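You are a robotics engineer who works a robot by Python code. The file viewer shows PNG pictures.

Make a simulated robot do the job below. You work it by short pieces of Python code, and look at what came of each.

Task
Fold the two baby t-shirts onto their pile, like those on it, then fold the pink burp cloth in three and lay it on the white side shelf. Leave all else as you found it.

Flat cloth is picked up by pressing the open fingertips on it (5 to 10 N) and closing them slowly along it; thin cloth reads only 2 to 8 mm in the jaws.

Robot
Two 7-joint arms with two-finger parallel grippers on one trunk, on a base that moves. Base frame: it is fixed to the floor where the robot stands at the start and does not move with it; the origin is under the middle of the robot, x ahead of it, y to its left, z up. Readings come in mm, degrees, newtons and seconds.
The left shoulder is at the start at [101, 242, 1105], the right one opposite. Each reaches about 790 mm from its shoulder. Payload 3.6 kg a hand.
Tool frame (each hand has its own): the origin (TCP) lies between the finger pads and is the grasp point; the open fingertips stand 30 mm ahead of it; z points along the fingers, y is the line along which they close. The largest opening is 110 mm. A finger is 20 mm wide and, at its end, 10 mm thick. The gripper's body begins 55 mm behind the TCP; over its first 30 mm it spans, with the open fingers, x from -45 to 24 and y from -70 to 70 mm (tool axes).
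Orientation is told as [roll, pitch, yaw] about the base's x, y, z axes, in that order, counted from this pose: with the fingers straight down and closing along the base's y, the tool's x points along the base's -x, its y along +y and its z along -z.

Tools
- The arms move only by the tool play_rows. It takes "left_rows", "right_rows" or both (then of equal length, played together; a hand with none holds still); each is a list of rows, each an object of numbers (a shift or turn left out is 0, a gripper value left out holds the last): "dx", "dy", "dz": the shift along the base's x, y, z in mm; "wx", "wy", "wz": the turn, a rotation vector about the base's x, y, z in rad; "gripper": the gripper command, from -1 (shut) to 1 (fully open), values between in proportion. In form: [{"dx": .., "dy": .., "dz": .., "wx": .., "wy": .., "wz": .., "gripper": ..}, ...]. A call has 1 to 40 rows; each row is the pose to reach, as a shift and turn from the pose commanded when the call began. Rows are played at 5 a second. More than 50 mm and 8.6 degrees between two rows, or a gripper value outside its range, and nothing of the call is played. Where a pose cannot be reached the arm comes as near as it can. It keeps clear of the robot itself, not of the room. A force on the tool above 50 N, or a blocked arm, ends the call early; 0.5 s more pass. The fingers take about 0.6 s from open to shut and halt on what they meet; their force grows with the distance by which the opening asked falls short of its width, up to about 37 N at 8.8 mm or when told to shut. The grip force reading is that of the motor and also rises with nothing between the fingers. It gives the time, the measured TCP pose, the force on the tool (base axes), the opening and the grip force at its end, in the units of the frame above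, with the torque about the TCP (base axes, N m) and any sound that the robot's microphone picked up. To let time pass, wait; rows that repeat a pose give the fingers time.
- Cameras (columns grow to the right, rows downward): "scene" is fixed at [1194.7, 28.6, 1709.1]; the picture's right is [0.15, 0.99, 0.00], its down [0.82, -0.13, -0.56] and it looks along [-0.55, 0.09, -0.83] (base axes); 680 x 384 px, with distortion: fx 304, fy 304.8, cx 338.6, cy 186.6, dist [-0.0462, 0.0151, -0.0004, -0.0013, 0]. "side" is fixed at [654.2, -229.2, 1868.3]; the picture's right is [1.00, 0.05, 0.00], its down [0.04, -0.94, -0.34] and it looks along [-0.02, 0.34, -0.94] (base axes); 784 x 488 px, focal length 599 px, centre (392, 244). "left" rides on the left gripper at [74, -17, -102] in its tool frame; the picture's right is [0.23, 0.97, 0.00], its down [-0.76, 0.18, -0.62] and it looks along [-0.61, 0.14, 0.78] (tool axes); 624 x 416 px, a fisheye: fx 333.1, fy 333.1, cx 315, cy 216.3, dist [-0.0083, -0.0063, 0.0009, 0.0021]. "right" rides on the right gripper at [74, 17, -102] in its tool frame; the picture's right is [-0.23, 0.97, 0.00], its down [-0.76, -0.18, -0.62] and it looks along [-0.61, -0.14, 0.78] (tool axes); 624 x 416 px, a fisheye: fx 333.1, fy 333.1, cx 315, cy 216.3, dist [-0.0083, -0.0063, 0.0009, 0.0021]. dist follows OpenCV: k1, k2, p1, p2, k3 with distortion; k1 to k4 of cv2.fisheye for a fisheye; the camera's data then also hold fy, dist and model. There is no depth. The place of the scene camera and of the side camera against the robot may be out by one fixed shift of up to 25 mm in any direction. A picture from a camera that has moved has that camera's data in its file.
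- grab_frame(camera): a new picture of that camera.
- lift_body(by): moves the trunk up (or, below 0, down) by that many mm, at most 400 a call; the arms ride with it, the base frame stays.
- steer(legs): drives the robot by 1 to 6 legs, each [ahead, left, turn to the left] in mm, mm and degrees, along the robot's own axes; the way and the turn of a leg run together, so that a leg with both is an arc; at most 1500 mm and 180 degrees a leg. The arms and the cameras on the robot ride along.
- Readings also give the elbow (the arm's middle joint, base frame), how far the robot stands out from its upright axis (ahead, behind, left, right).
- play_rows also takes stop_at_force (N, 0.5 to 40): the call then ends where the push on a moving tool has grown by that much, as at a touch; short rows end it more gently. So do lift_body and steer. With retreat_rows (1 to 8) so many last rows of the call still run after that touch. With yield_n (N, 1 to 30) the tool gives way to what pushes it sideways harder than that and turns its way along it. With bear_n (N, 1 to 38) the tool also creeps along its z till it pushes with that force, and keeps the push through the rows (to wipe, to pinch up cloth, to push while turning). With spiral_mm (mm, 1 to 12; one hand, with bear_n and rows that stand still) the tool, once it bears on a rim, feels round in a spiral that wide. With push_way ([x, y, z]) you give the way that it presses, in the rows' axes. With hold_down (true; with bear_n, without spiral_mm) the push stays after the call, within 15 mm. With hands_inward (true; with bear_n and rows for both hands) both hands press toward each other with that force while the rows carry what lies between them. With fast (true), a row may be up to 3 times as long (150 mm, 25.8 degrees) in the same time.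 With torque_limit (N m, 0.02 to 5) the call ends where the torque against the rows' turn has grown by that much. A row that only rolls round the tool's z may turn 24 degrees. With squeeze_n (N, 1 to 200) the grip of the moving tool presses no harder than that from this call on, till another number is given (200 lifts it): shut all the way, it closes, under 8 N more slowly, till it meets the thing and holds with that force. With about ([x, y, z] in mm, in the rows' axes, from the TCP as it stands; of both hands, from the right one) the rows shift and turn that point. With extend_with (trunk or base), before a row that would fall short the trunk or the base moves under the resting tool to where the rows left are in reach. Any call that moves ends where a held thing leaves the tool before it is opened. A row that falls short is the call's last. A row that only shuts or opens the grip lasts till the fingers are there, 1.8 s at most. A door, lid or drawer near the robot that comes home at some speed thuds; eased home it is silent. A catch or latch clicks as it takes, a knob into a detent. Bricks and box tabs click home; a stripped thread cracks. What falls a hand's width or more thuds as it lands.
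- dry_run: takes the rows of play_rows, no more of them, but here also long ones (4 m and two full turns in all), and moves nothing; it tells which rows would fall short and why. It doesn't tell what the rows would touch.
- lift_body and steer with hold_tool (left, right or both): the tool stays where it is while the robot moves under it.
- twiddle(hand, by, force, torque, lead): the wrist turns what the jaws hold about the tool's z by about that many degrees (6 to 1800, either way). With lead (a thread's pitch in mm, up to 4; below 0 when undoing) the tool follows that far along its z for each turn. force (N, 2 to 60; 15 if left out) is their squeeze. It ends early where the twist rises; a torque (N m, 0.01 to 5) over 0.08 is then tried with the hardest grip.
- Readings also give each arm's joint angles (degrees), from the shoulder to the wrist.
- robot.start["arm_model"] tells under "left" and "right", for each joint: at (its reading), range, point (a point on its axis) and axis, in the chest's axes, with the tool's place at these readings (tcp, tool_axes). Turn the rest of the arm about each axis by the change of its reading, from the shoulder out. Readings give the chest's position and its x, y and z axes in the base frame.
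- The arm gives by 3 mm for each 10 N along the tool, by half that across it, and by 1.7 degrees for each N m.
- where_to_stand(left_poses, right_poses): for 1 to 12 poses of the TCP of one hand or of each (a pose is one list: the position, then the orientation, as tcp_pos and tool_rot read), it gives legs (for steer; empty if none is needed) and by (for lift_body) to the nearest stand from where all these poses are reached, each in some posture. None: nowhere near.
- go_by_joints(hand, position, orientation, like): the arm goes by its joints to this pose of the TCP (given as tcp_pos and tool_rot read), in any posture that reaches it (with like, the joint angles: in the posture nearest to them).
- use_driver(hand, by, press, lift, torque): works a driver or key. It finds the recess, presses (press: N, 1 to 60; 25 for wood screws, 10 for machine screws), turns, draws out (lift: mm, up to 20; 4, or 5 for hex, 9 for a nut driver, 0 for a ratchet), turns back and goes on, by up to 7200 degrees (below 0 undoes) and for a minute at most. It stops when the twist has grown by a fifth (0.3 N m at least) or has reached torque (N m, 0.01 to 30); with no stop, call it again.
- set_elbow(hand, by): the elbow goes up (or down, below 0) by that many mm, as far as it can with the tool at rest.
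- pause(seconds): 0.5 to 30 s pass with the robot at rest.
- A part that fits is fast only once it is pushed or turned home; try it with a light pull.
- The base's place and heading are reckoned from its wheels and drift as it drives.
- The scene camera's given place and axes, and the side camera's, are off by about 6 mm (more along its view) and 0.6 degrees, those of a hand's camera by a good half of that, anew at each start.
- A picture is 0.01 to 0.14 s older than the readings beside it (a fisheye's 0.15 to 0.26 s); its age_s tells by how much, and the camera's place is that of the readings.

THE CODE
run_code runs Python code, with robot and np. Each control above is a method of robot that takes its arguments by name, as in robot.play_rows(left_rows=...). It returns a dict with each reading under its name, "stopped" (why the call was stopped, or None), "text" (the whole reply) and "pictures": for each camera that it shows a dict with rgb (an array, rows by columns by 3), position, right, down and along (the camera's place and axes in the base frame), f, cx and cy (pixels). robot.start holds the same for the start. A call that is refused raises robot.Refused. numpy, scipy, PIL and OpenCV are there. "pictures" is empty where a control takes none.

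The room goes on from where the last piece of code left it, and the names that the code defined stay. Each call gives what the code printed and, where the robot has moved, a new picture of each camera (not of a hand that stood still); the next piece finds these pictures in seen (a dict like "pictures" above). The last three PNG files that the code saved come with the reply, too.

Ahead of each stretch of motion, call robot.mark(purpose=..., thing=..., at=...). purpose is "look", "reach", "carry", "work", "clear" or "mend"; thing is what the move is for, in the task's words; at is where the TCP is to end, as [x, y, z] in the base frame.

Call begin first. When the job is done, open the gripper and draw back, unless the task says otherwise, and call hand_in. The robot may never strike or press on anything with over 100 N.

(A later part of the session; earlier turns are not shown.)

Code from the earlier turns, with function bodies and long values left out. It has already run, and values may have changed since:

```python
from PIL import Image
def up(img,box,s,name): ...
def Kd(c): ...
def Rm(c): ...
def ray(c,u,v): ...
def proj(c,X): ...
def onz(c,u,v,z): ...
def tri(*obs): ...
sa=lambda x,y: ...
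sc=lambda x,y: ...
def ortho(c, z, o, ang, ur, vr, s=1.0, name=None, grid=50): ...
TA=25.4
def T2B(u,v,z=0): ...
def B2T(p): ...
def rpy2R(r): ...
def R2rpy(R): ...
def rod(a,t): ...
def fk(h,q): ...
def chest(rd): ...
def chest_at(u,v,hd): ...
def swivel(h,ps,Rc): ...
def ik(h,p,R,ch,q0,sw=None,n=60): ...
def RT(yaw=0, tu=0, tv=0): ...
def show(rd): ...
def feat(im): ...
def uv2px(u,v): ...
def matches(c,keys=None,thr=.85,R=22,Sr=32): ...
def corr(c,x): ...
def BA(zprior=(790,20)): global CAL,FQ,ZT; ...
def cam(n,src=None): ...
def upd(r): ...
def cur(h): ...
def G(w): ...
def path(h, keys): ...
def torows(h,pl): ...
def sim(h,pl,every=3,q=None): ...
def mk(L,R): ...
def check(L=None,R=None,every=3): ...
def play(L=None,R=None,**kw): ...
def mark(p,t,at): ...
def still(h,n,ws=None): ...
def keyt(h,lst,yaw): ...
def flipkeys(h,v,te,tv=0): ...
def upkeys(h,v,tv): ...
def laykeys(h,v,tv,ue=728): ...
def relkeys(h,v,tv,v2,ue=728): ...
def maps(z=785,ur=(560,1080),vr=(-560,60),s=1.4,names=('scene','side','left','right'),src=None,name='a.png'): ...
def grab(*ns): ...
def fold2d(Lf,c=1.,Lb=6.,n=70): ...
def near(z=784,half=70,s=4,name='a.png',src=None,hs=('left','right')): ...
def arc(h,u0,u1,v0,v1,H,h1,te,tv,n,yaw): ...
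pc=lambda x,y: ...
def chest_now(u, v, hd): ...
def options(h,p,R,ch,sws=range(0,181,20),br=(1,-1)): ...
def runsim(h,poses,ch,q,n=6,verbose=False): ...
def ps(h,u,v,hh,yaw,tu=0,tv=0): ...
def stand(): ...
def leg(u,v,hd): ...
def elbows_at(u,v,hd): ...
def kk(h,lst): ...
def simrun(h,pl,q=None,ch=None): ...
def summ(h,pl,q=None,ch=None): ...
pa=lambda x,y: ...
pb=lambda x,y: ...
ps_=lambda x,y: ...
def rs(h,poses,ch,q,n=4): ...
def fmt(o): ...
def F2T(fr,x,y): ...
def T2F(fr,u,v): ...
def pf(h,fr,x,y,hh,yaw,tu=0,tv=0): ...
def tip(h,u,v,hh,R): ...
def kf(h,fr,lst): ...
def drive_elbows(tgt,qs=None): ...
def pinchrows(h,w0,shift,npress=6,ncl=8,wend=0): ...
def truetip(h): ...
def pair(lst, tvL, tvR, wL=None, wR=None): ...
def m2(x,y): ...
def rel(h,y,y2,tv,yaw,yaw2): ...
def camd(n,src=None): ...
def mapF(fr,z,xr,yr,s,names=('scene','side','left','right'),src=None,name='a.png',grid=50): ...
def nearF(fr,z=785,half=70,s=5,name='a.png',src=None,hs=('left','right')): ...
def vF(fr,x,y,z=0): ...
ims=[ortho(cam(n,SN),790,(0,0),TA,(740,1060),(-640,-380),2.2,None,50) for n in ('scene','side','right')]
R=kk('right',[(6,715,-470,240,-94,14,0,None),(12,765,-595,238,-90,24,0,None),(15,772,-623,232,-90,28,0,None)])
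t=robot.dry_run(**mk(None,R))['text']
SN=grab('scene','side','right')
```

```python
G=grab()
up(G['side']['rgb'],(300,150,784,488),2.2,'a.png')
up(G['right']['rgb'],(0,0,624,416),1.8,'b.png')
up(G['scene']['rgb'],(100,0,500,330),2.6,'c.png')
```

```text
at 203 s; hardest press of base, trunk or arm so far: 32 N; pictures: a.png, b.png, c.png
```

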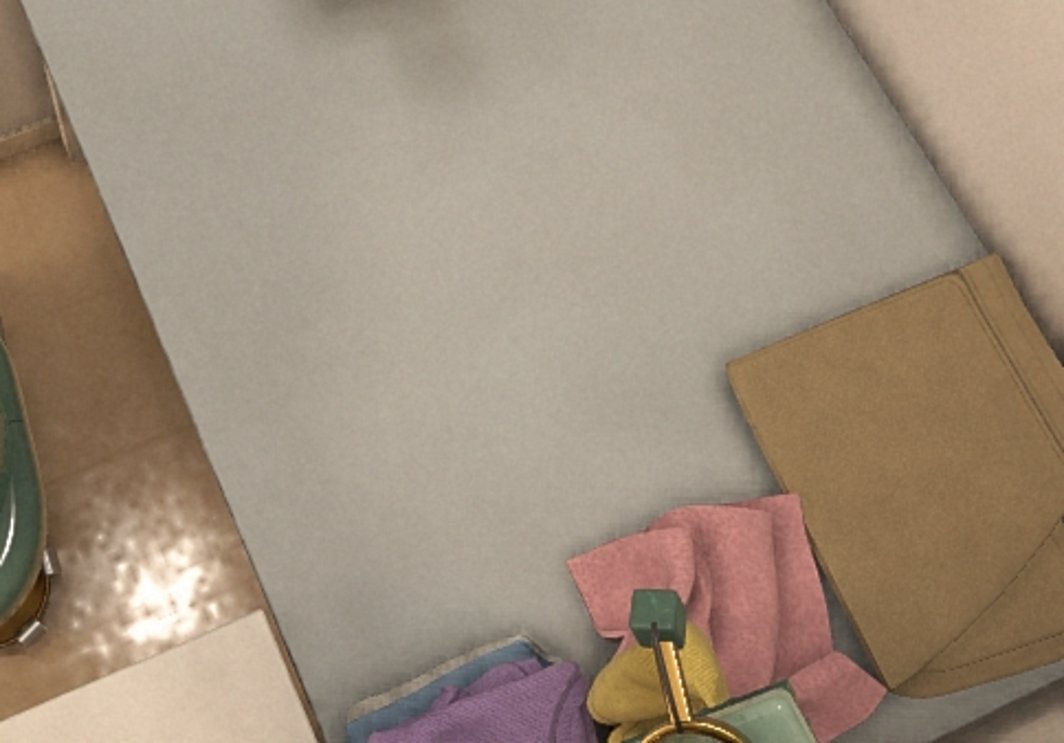

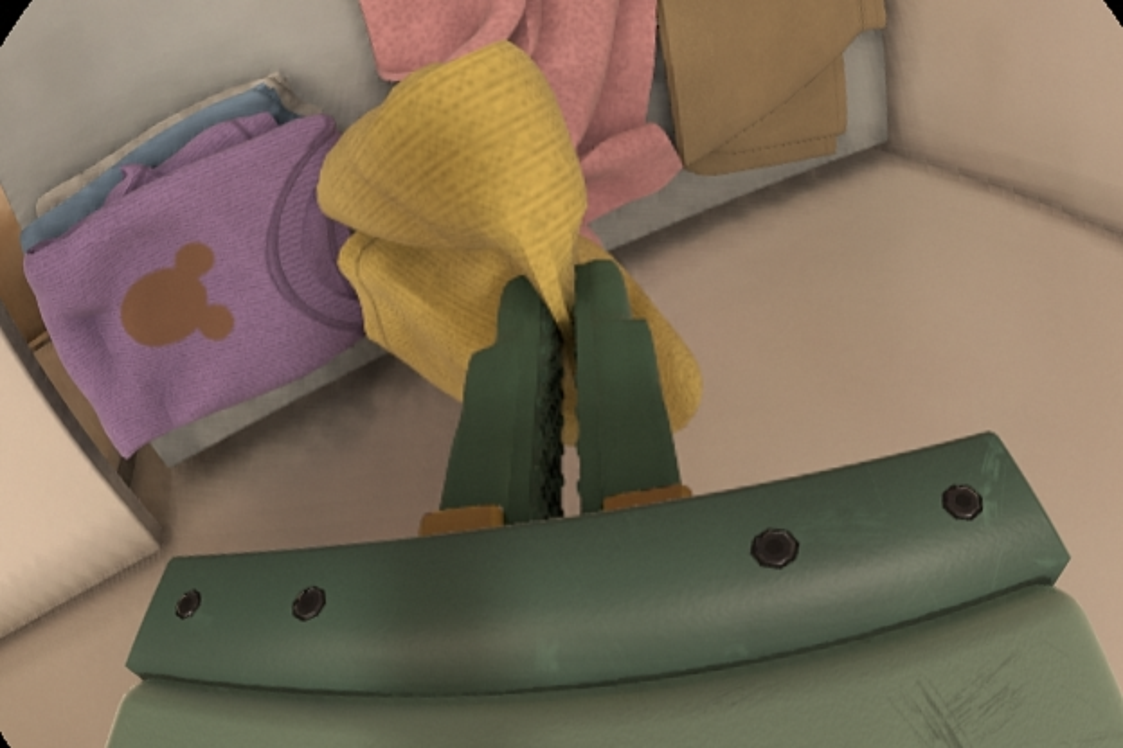

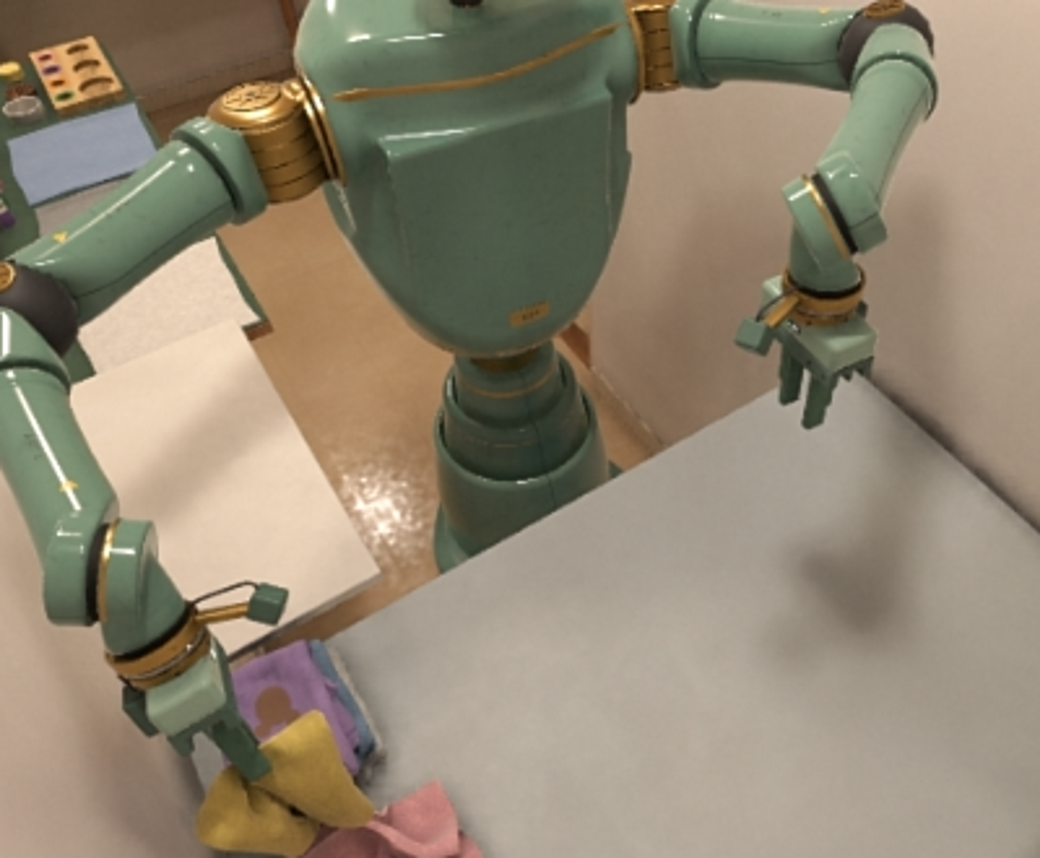

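```python
for u0,t0 in [(778,29),(785,33),(792,36)]:
    pl=kk('right',[(2,u0,-621,218,-90,t0,0,None),(5,762,-621,192,-90,36,0,None),(9,692,-621,156,-90,30,0,None),(12,642,-622,118,-90,21,0,None),(16,601,-622,88,-90,14,0,None)])
    summ('right',pl)
    print(robot.dry_run(**mk(None,pl))['text'][:300])
```

```text
right err 0 elbow v -643.0 -613.0 zmin 1195.0 margins [70. 67. 41. 47. 49. 98. 69.] end [  89.   80. -106.   97. -115.   62.  -94.] sw 106
every row is in reach
right err 0 elbow v -643.0 -614.0 zmin 1195.0 margins [ 70.  67.  41.  47.  49. 100.  70.] end [  89.   80. -106.   97. -115.   62.  -94.] sw 106
every row is in reach
right err 0 elbow v -643.0 -614.0 zmin 1195.0 margins [ 71.  67.  41.  47.  49. 102.  71.] end [  89.   80. -106.   97. -115.   62.  -94.] sw 106
every row is in reach
at 203 s; hardest press of base, trunk or arm so far: 32 N; pictures: scene, side
```

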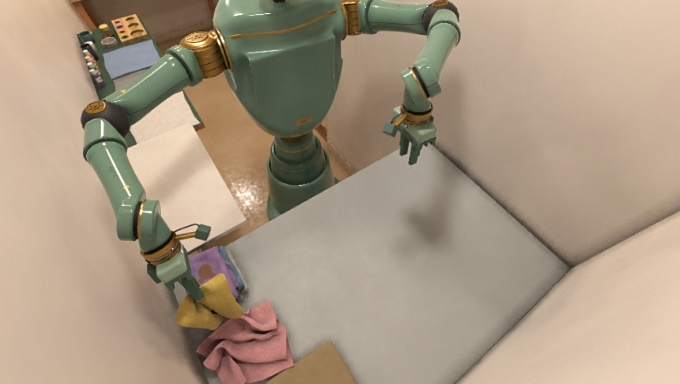

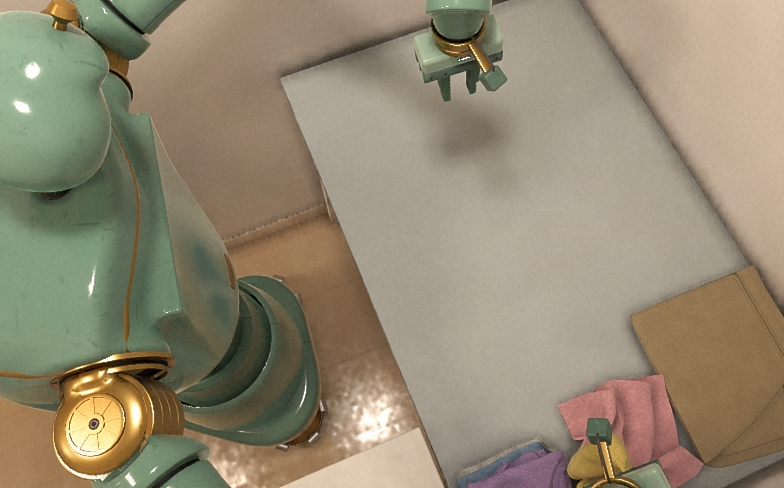

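```python
pl=kk('right',[(2,785,-621,218,-90,33,0,None),(5,762,-621,192,-90,36,0,None),(9,692,-621,156,-90,30,0,None),(12,642,-622,118,-90,21,0,None),(16,603,-622,90,-90,14,0,None)])
mark('carry','yellow baby t-shirt',pl[-1][0])
r=play(None,pl)
G=grab()
up(G['right']['rgb'],(0,0,624,416),1.8,'b.png')
up(G['scene']['rgb'],(150,200,330,384),5,'c.png')
maps(z=860,ur=(520,860),vr=(-760,-480),s=2,names=('scene','right'),src=G)
```

```text
left: T[ 786.7  -34.1 1130. ] rpy[ -6.3   0.2 108.2] F[-0.1  0.  -0.2] w28.8 gf0.1 el[ 600.  206. 1307.] q[ 116.   23. -101.   78. -110.  105.  -70.]
right: T[ 593.3 -622.4  896.8] rpy[ 13.8   0.1 -64.4] F[ 0.2 -0.2 -0.1] w5.8 gf5.3 el[ 281. -641. 1193.] q[  87.   80. -102.   97. -115.   64.  -96.]
right joints allow a turn about the tool's z of: [270.0, -80.0] | robot x, y, heading: [228.5, 14.7, 17.7] | chest [ 256.  -90. 1216.] t 206.9
l swivel 103; r swivel 105;
at 207 s; hardest press of base, trunk or arm so far: 32 N; pictures: scene, right, side, b.png, c.png, a.png
```

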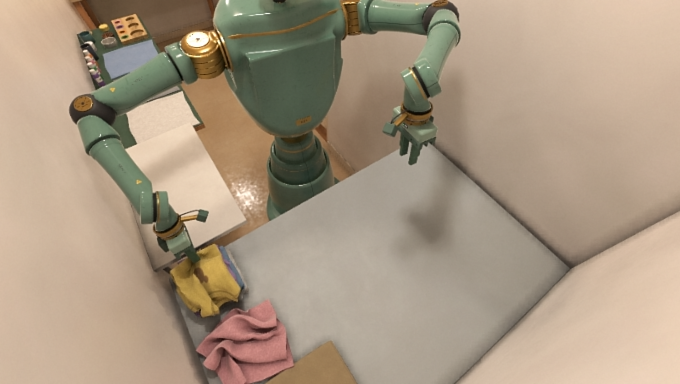

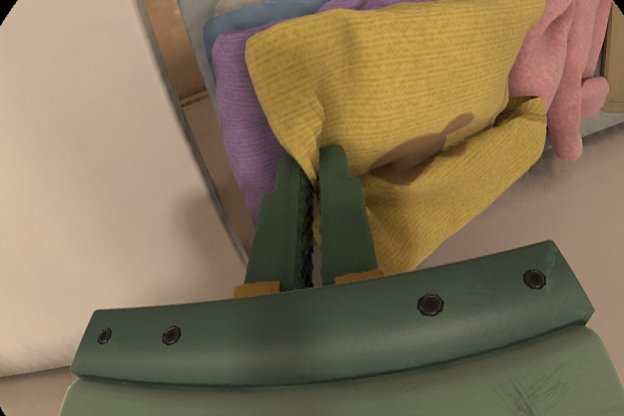

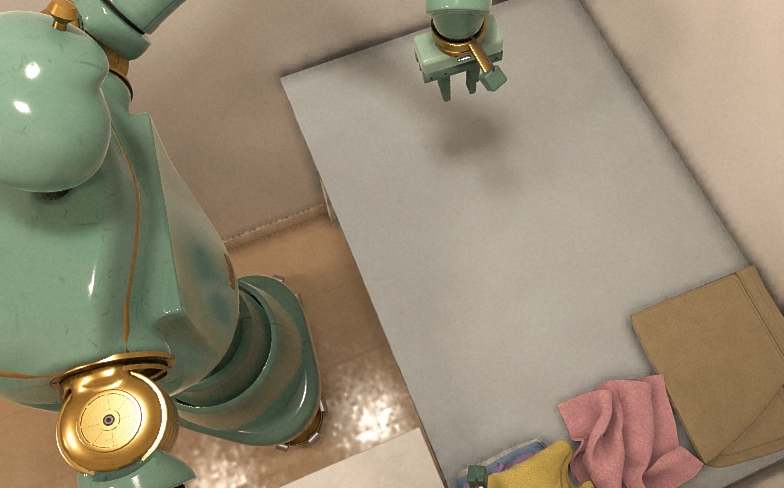

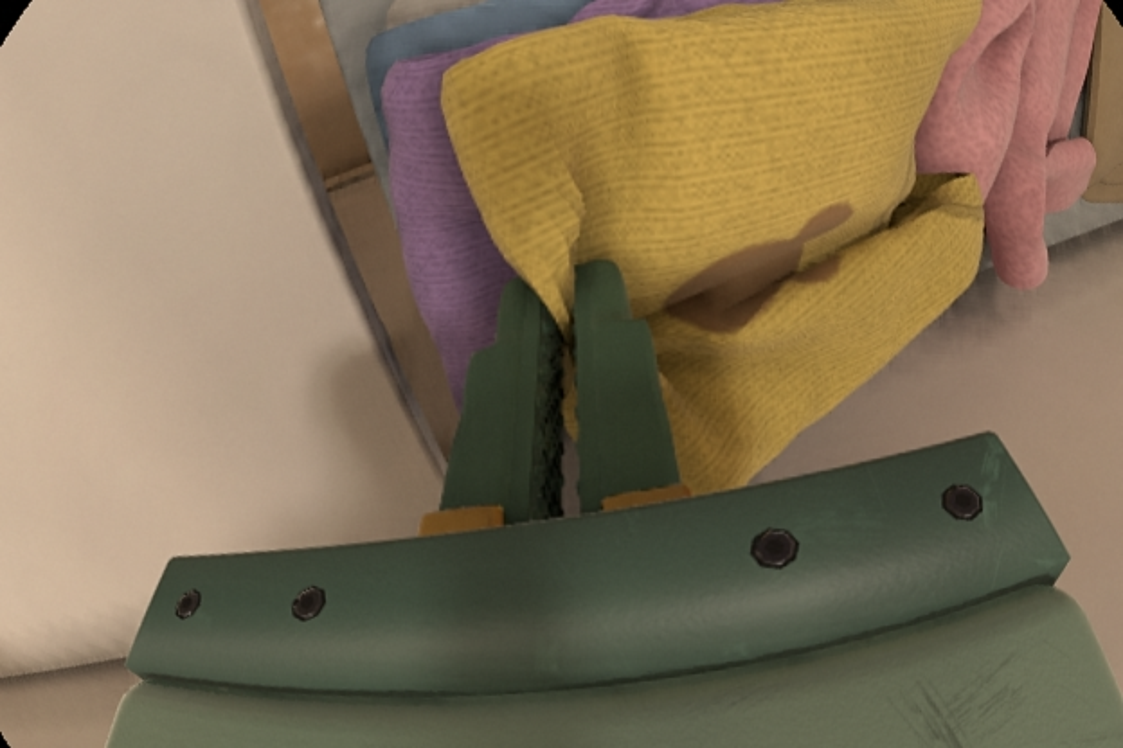

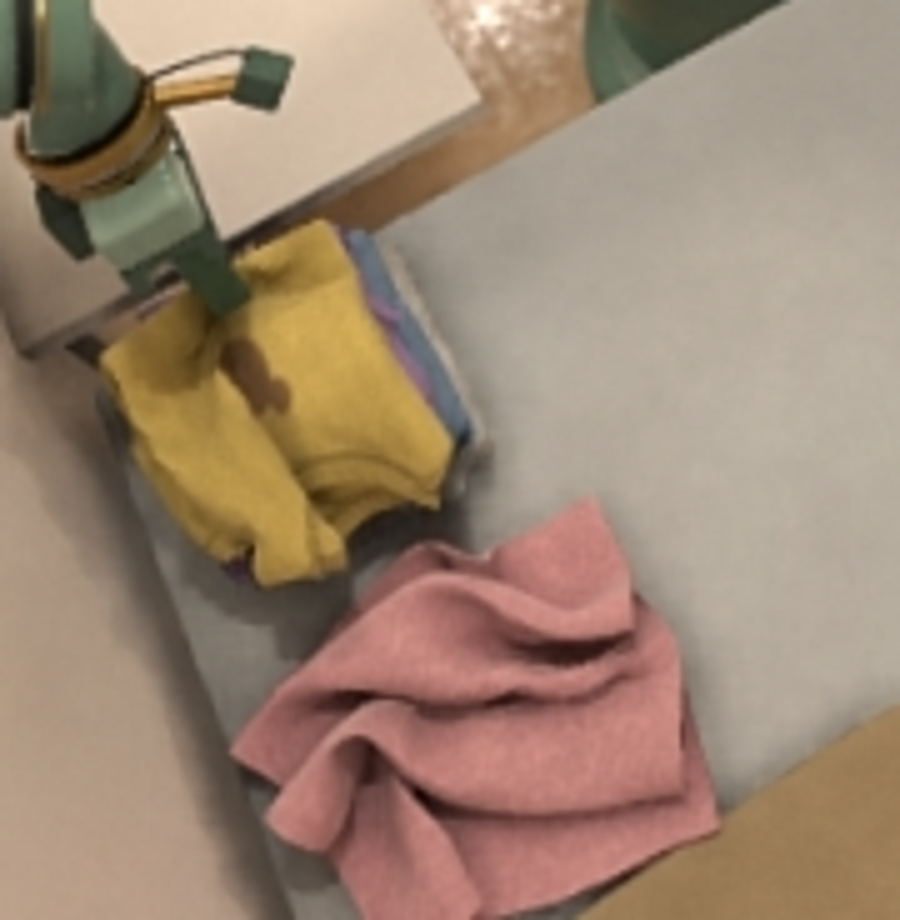

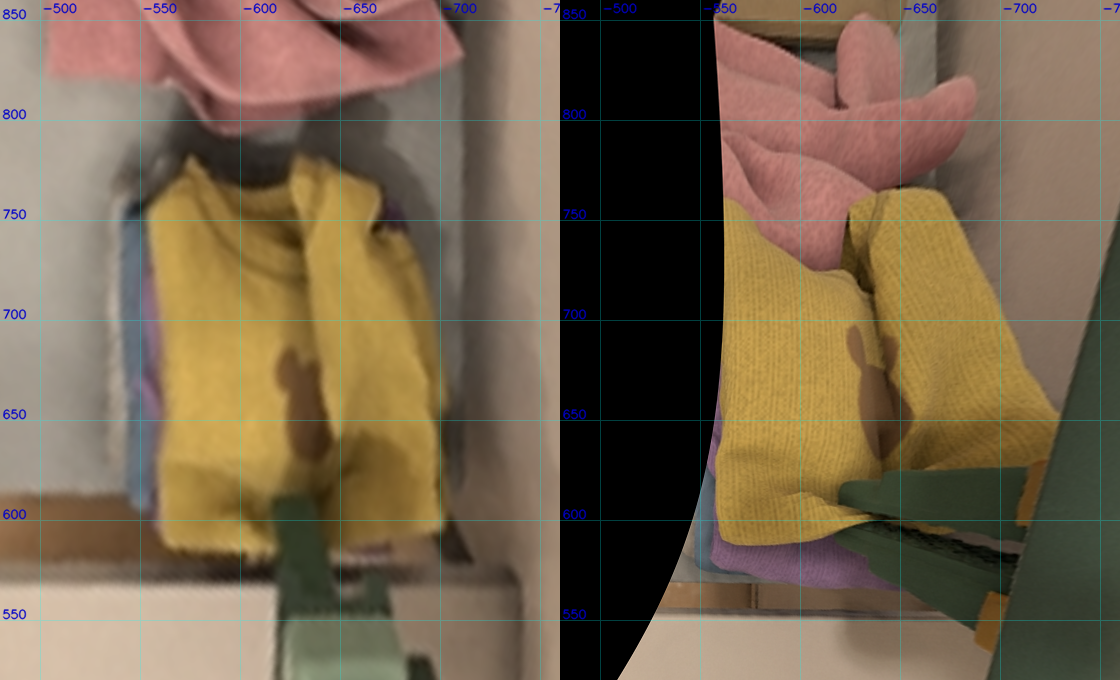

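```python
pl=kk('right',[(3,594,-622,80,-90,12,0,None),(6,585,-622,82,-90,11,0,24),(8,579,-622,91,-90,10,0,24),(11,562,-622,92,-90,8,0,24),(15,570,-620,150,-90,8,0,24)])
for i in range(3): pl[i]=(pl[i][0],pl[i][1],None)
pl[3]=(pl[3][0],pl[3][1],12); pl[4]=(pl[4][0],pl[4][1],19)
summ('right',pl)
print(robot.dry_run(**mk(None,pl))['text'][:300])
for p,R,w in pl: print(p.round(),w)
```

```text
right err 0 elbow v -645.0 -642.0 zmin 1191.0 margins [76. 62. 44. 40. 45. 81. 69.] end [  94.   85.  -99.  104. -119.   83. -103.] sw 98
Traceback (most recent call last):
  File "code87", line 5, in <module>
    print(robot.dry_run(**mk(None,pl))['text'][:300])
                          ~~^^^^^^^^^
  File "code13", line 41, in mk
    if R: a['right_rows']=torows('right',R)
                          ~~~~~~^^^^^^^^^^^
  File "code13", line 28, in torows
    if w is not None: r['gripper']=G(w)
                                   ~^^^
TypeError: 'dict' object is not callable
at 207 s; hardest press of base, trunk or arm so far: 32 N; pictures: none, as the robot has not moved
```

```python
import linecache
src=''.join(linecache.getlines('code13'))
print([l for l in src.splitlines() if l.startswith('def G') or l.startswith('G=')])
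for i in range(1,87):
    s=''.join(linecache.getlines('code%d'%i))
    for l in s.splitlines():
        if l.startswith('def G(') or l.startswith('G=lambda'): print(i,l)
```

```text
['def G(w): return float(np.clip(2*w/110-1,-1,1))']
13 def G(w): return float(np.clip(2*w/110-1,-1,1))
at 207 s; hardest press of base, trunk or arm so far: 32 N; pictures: none, as the robot has not moved
```

```python
def G(w): return float(np.clip(2*w/110-1,-1,1))
pl=kk('right',[(3,594,-622,80,-90,12,0,None),(6,585,-622,82,-90,11,0,24),(8,579,-622,91,-90,10,0,24),(11,562,-622,92,-90,8,0,24),(15,572,-618,150,-90,8,0,24)])
pl[3]=(pl[3][0],pl[3][1],12); pl[4]=(pl[4][0],pl[4][1],19)
d=robot.dry_run(**mk(None,pl))['text'][:300]; print(d)
if 'every row' in d:
    mark('clear','yellow baby t-shirt',pl[-1][0])
    r=play(None,pl)
    P=grab()
    up(P['right']['rgb'],(0,0,624,416),1.8,'b.png')
    up(P['scene']['rgb'],(150,200,330,384),5,'c.png')
    maps(z=865,ur=(520,860),vr=(-760,-480),s=2,names=('scene','right'),src=P)
```

```text
every row is in reach
left: T[ 786.7  -34.  1130. ] rpy[ -6.3   0.2 108.2] F[-0.1  0.  -0.2] w28.8 gf0.1 el[ 600.  207. 1307.] q[ 116.   23. -101.   78. -110.  105.  -70.]
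right: T[ 566.2 -617.4  958.5] rpy[  8.3  -0.1 -64.8] F[-0.2 -0.4  0.2] w24.2 gf0.0 el[ 257. -644. 1208.] q[  96.   85. -101.  104. -119.   83. -102.]
right joints allow a turn about the tool's z of: [270.0, -70.0] | robot x, y, heading: [228.5, 14.7, 17.7] | chest [ 256.  -89. 1217.] t 210.6
l swivel 103; r swivel 98;
at 211 s; hardest press of base, trunk or arm so far: 32 N; pictures: scene, right, side, b.png, c.png, a.png
```

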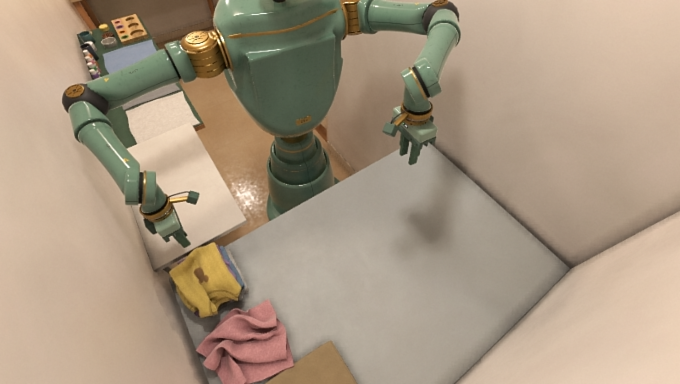

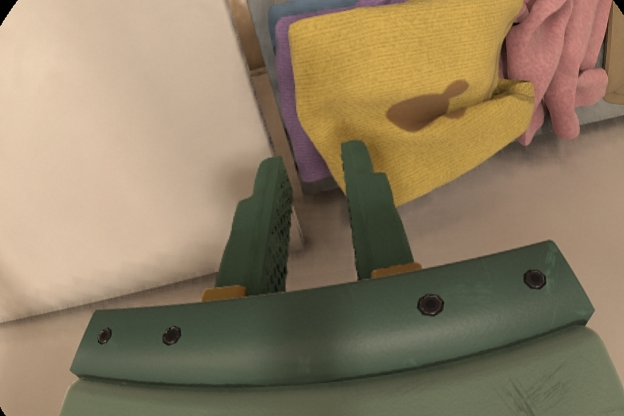

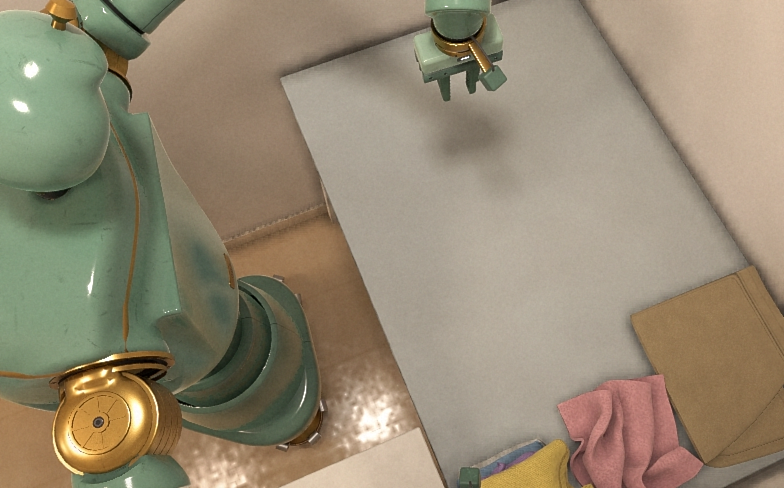

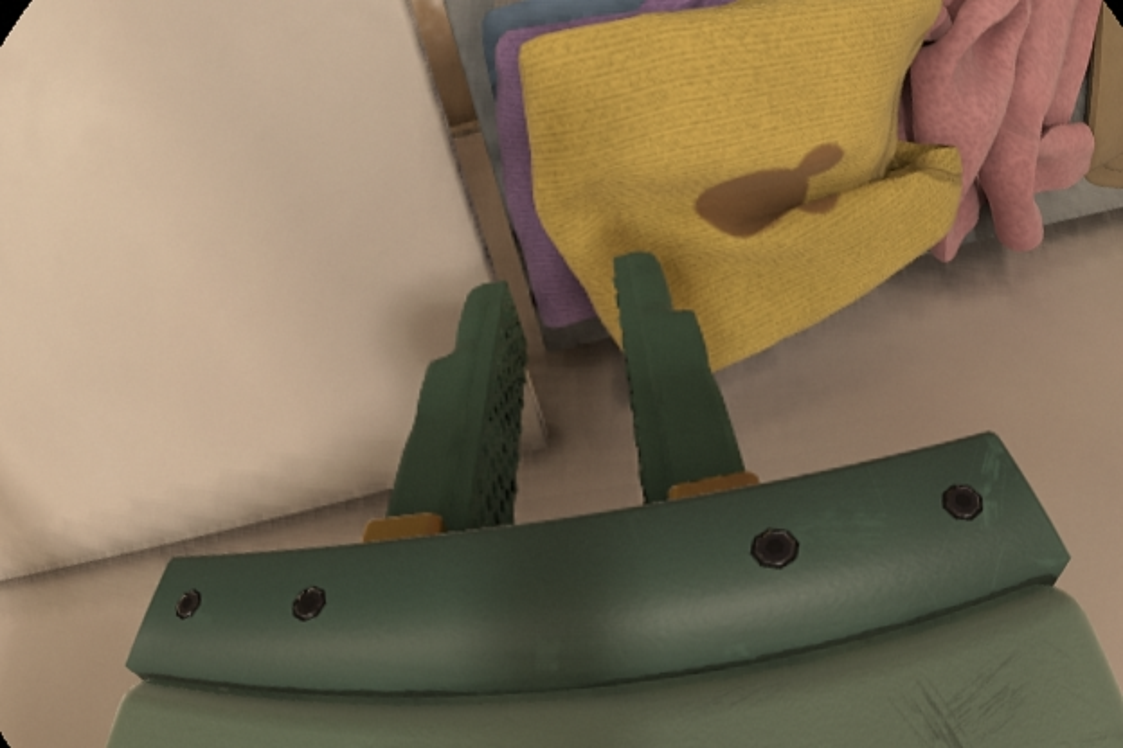

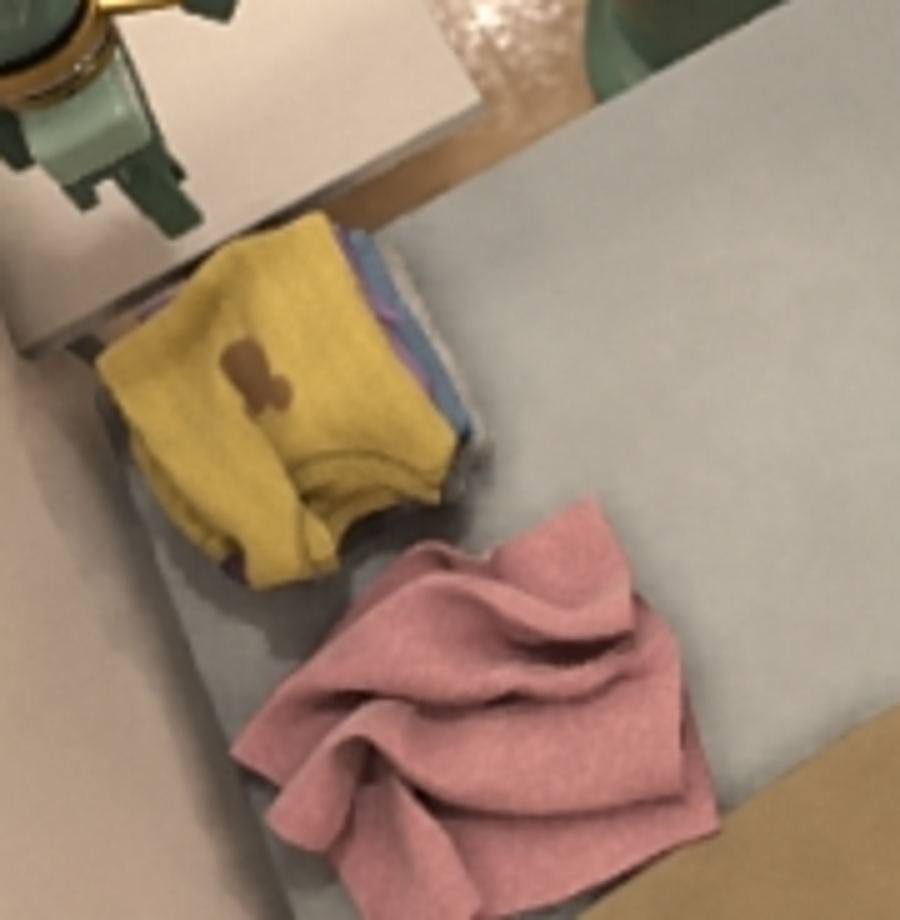

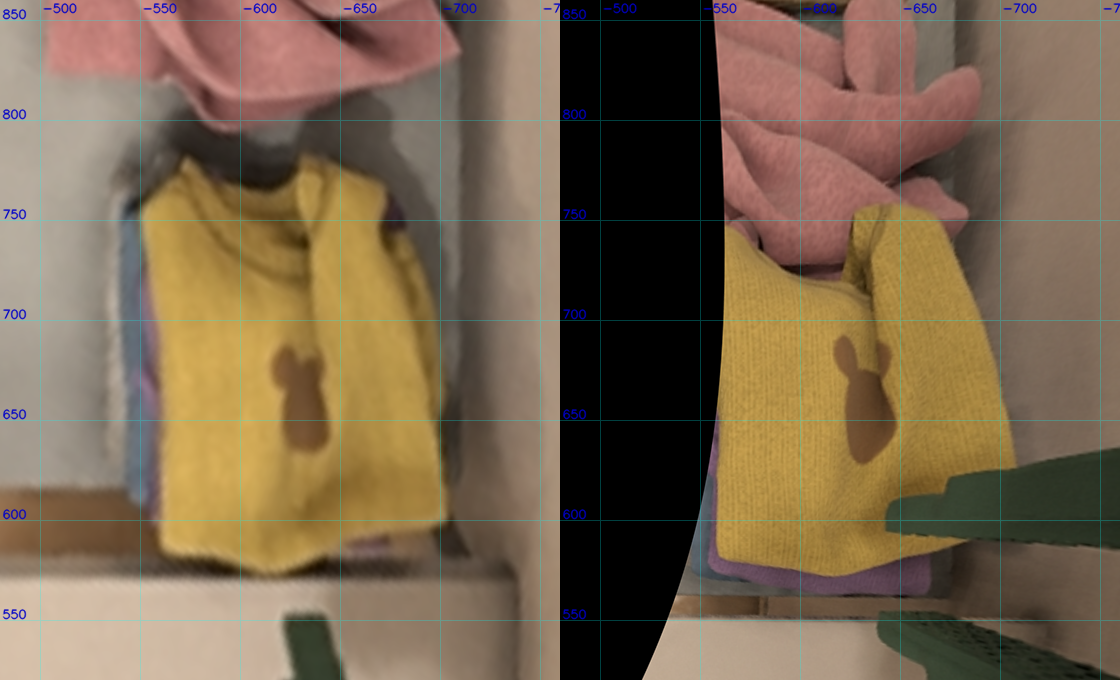

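```python
ims=[]
for z in (850,865,880):
    ims.append(np.vstack([ortho(cam(n,P),z,(0,0),TA,(550,800),(-740,-520),2,None,50) for n in ('scene','right')]))
Image.fromarray(np.hstack(ims)).save('a.png')
up(P['side']['rgb'],(440,420,640,488),5,'b.png')
```

```text
at 211 s; hardest press of base, trunk or arm so far: 32 N; pictures: a.png, b.png
```

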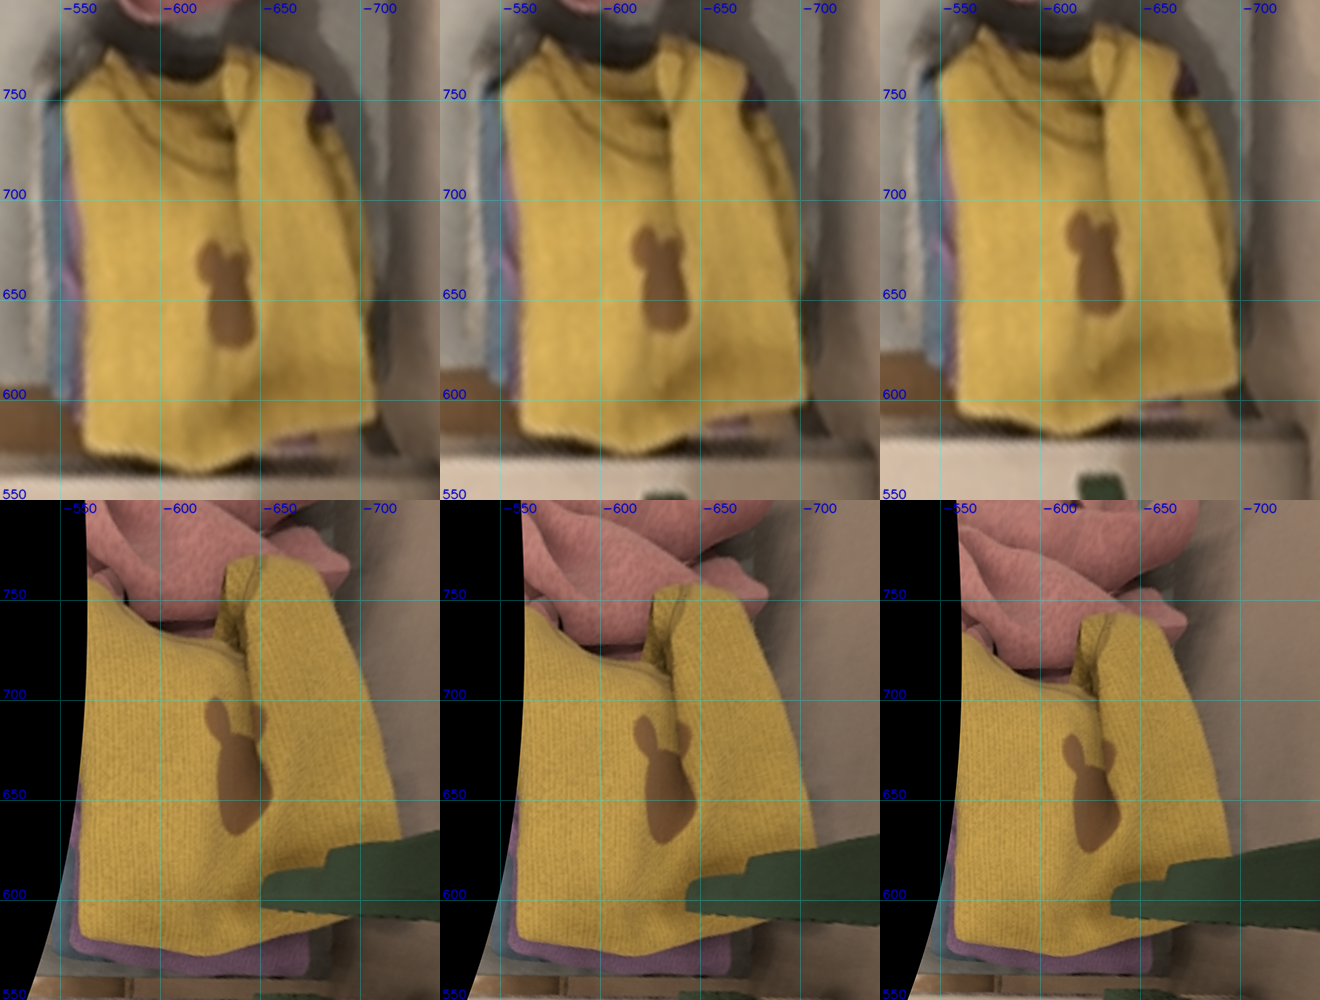

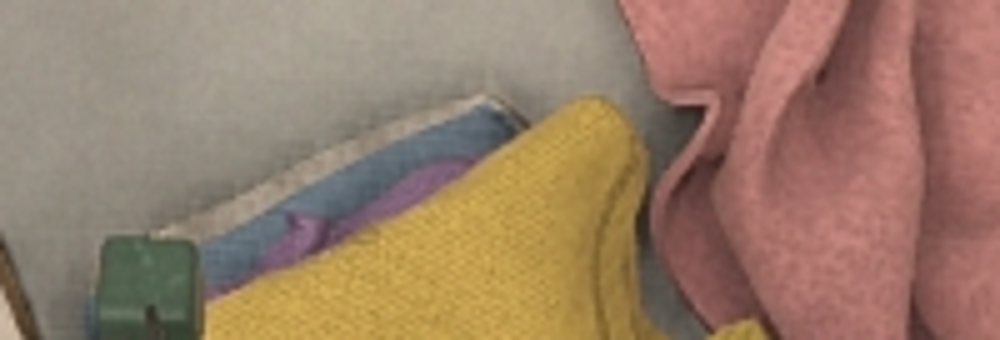

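```python
for yaw,tu in [(-180,10),(-180,15),(-10,15),(-15,20)]:
    pl=kk('right',[(6,650,-618,160,-90+(yaw+90)*0.52,(8+tu)/2,0,34),(12,718,-626,135,yaw,tu,0,45)])
    q=summ('right',pl)
    pl2=pl+[(*ps('right',720,-627-16*f,135-60*min(1,2*f),yaw,tu),None) for f in np.linspace(0,1,8)]
    summ('right',pl2)
    print(robot.dry_run(**mk(None,pl2))['text'][:300])
```

```text
right err 0 elbow v -644.0 -603.0 zmin 1186.0 margins [74. 64. 46. 43. 46. 80. 78.] end [  89.   58.  -93.   67. -114.   82.  -22.] sw 96
right err 0 elbow v -644.0 -590.0 zmin 1157.0 margins [74. 64. 46. 43. 46. 80. 78.] end [  81.   54.  -92.   57. -109.   74.  -25.] sw 99
every row is in reach
right err 0 elbow v -644.0 -613.0 zmin 1185.0 margins [74. 64. 46. 42. 46. 81. 78.] end [  88.   62.  -93.   73. -113.   75.  -17.] sw 97
right err 0 elbow v -644.0 -602.0 zmin 1158.0 margins [74. 64. 46. 42. 46. 81. 78.] end [  80.   58.  -92.   63. -108.   66.  -20.] sw 100
every row is in reach
right err 0 elbow v -644.0 -613.0 zmin 1198.0 margins [ 73.  64.  45.  42.  46.  81. -14.] end [  94.   61. -102.   72. -107.   71. -186.] sw 102
right err 0 elbow v -644.0 -601.0 zmin 1169.0 margins [ 73.  64.  45.  42.  46.  81. -19.] end [  85.   57. -101.   62. -102.   63. -191.] sw 105
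right hand would fall short: row 11, 12, 13, 14, 15, 16, 17, 18, 19, 20 (row 11: joint 7 at its end (1 is at the shoulder); short by 6.0 mm and 3.0 degrees; another posture of the arm reaches the last pose; with extend_with the robot looks for a place from which the rows are in reach)
right err 0 elbow v -644.0 -620.0 zmin 1196.0 margins [73. 64. 45. 42. 45. 82. -5.] end [  92.   65. -101.   77. -108.   64. -177.] sw 101
right err 0 elbow v -644.0 -611.0 zmin 1169.0 margins [73. 64. 45. 42. 45. 82. -9.] end [  84.   61. -100.   67. -102.   55. -181.] sw 105
right hand would fall short: row 12, 13, 14, 15, 16, 17, 18, 19, 20 (row 12: joint 7 at its end (1 is at the shoulder); short by 5.0 mm and 2.0 degrees; another posture of the arm reaches the last pose; with extend_with the robot looks for a place from which the rows are in reach)
at 211 s; hardest press of base, trunk or arm so far: 32 N; pictures: scene, side
```

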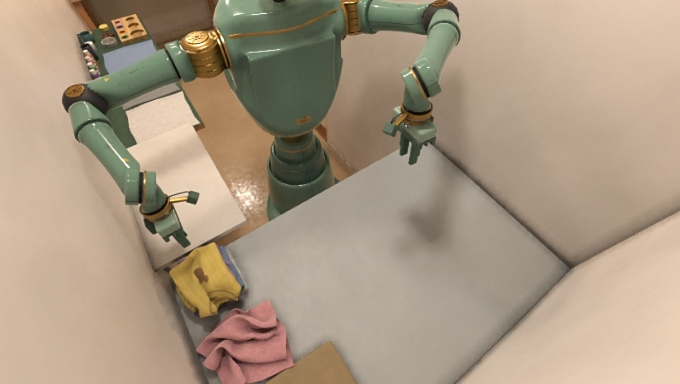

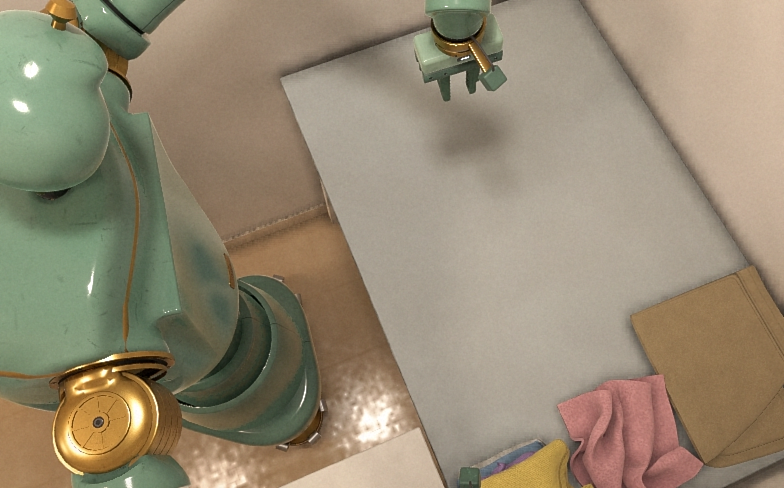

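```python
pl=kk('right',[(6,650,-618,158,-137,9,0,34),(12,718,-626,135,-180,10,0,45)])
mark('reach','yellow baby t-shirt',pl[-1][0])
r=play(None,pl)
P2=grab()
up(P2['right']['rgb'],(0,0,624,416),1.9,'b.png')
ims=[]
for z in (850,865,880):
    ims.append(np.vstack([ortho(cam('right',s_),z,(0,0),TA,(550,800),(-740,-520),2,None,50) for s_ in (P,P2)]))
Image.fromarray(np.hstack(ims)).save('a.png')
```

```text
left: T[ 786.7  -34.3 1130. ] rpy[ -6.3   0.2 108.2] F[-0.1  0.2 -0.1] w28.8 gf0.1 el[ 601.  206. 1306.] q[ 116.   23. -101.   78. -110.  105.  -70.]
right: T[ 713.1 -624.7  942.2] rpy[  -0.3   10.1 -154.9] F[-0.5 -0.1  0. ] w45.1 gf0.0 el[ 396. -604. 1188.] q[  90.   58.  -95.   67. -112.   81.  -21.]
right joints allow a turn about the tool's z of: [200.0, -150.0] | robot x, y, heading: [228.5, 14.7, 17.7] | chest [ 256.  -90. 1216.] t 213.5
l swivel 103; r swivel 97;
at 213 s; hardest press of base, trunk or arm so far: 32 N; pictures: scene, right, side, b.png, a.png
```

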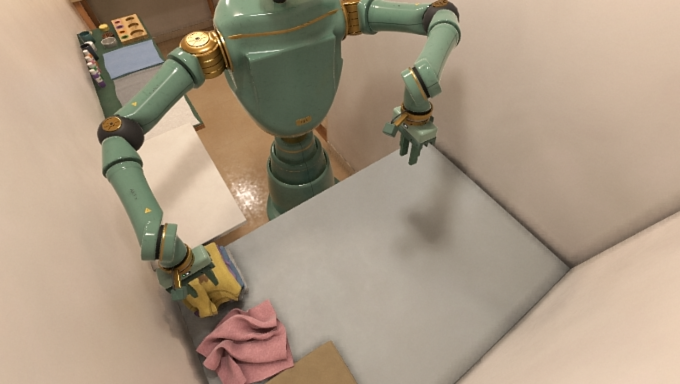

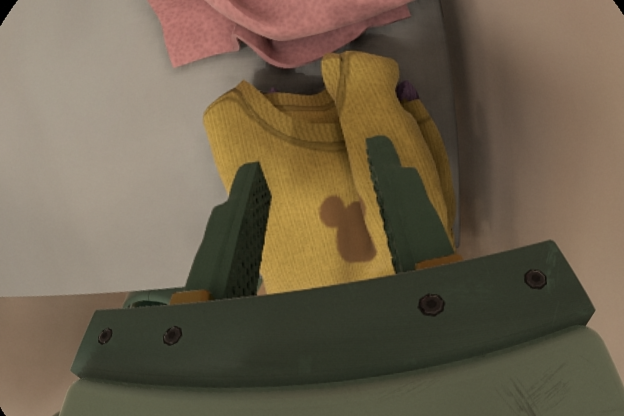

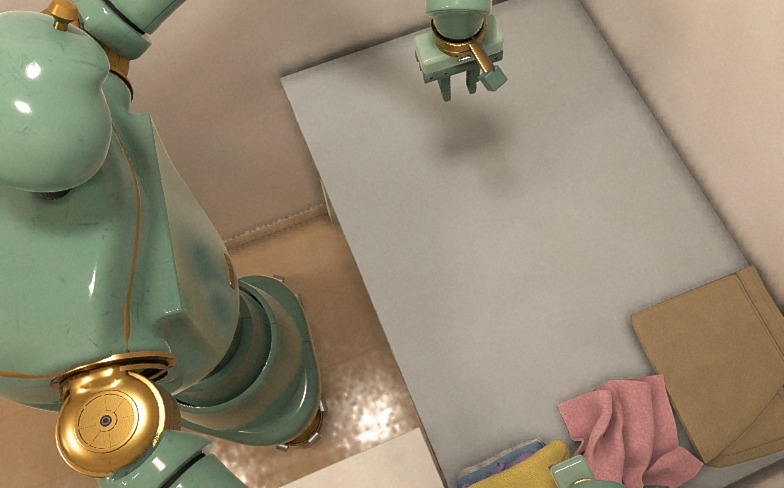

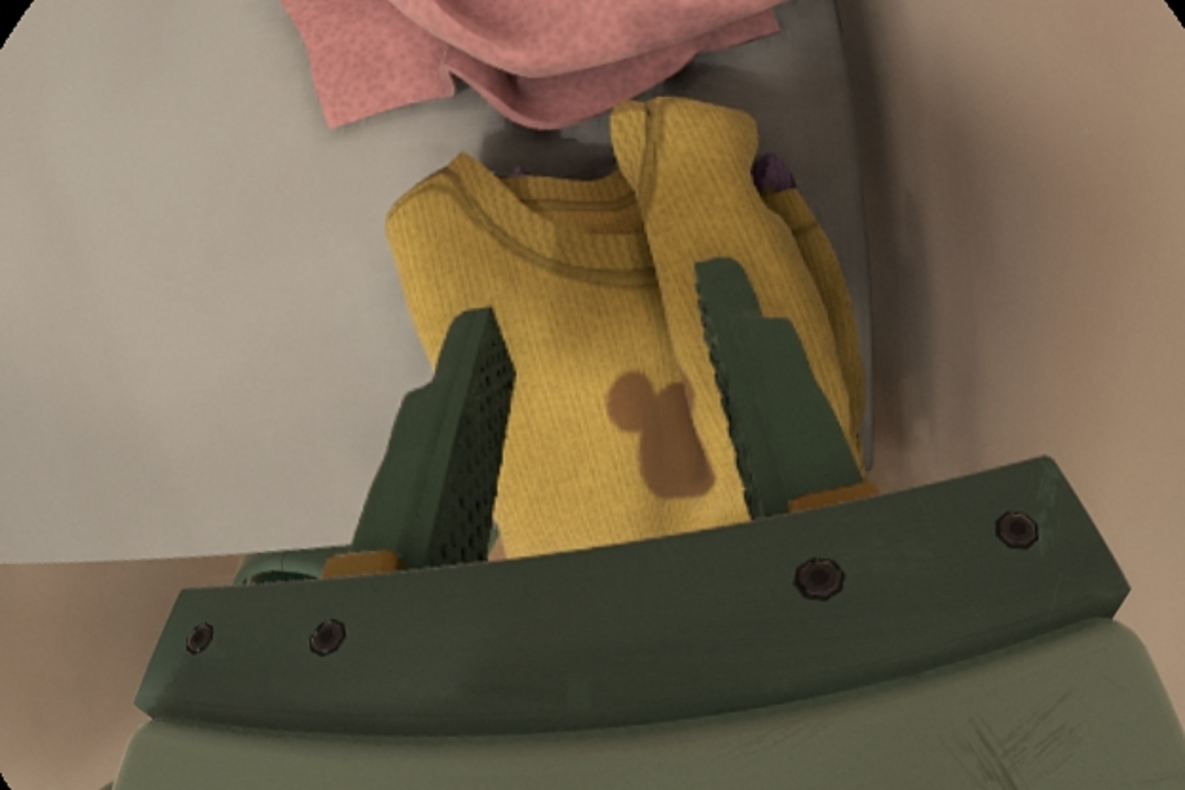

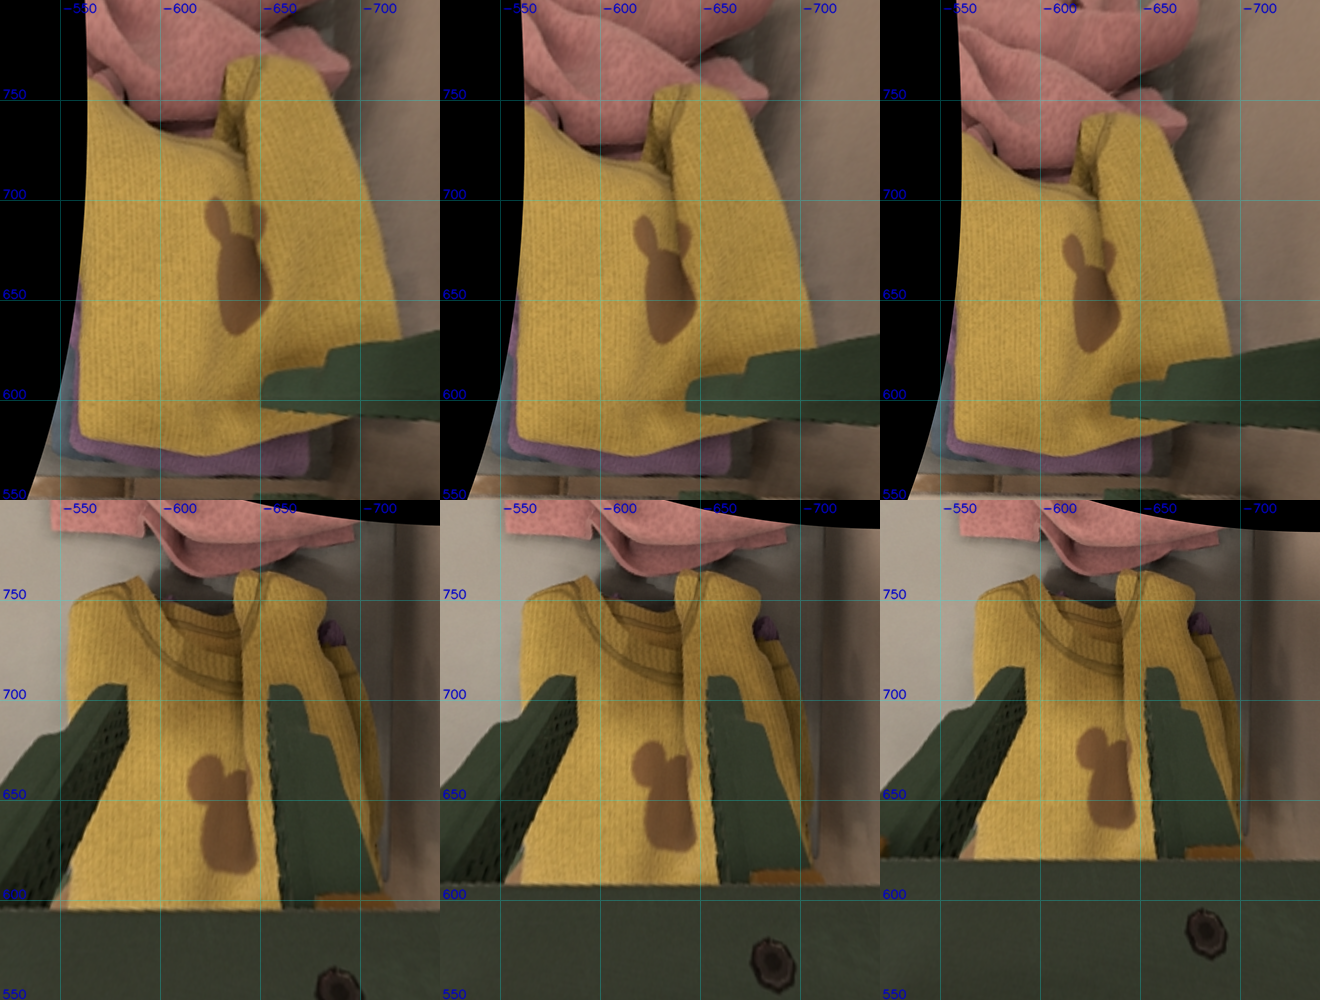

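```python
pl=kk('right',[(4,716,-631,80,-180,10,0,48)])
mark('work','yellow baby t-shirt',ps('right',716,-645,68,-180,10)[0])
r=play(None,pl)
p,Ra=cur('right')
rows=[(p,Ra,None)]*5+[(p+np.array([0,-14*f,0]),Ra,48+28*f) for f in np.linspace(1/6,1,6)]
r=play(None,rows,bear_n=2.5)
print(truetip('right'))
P3=grab()
up(P3['right']['rgb'],(0,0,624,416),1.9,'b.png')
up(P3['scene']['rgb'],(150,200,330,384),5,'c.png')
```

```text
left: T[ 786.7  -34.1 1130. ] rpy[ -6.3   0.2 108.2] F[-0.1  0.  -0.2] w28.8 gf0.0 el[ 601.  206. 1306.] q[ 116.   23. -101.   78. -110.  105.  -70.]
right: T[ 710.9 -628.6  888.1] rpy[   0.2    9.8 -154.1] F[-0.  -0.1  0.2] w48.3 gf0.1 el[ 404. -596. 1163.] q[  83.   56.  -94.   62. -110.   74.  -22.]
right joints allow a turn about the tool's z of: [200.0, -150.0] | robot x, y, heading: [228.5, 14.7, 17.7] | chest [ 256.  -89. 1216.] t 214.8
l swivel 103; r swivel 100; 
left: T[ 786.9  -34.1 1129.8] rpy[ -6.3   0.2 108.2] F[-0.   0.1 -0.2] w28.8 gf0.0 el[ 601.  206. 1306.] q[ 116.   23. -101.   78. -110.  105.  -70.]
right: T[ 711.8 -642.4  881.2] rpy[   0.2    9.8 -154.1] F[-0.3  0.1 -0.1] w76.4 gf0.0 el[ 408. -592. 1159.] q[  82.   54.  -94.   58. -108.   73.  -25.]
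right joints allow a turn about the tool's z of: [200.0, -140.0] | robot x, y, heading: [228.5, 14.7, 17.7] | chest [ 256.  -89. 1216.] t 217.3
l swivel 103; r swivel 100; 
[ 717.  -644.5  851.6]
at 217 s; hardest press of base, trunk or arm so far: 32 N; pictures: scene, right, side, b.png, c.png
```

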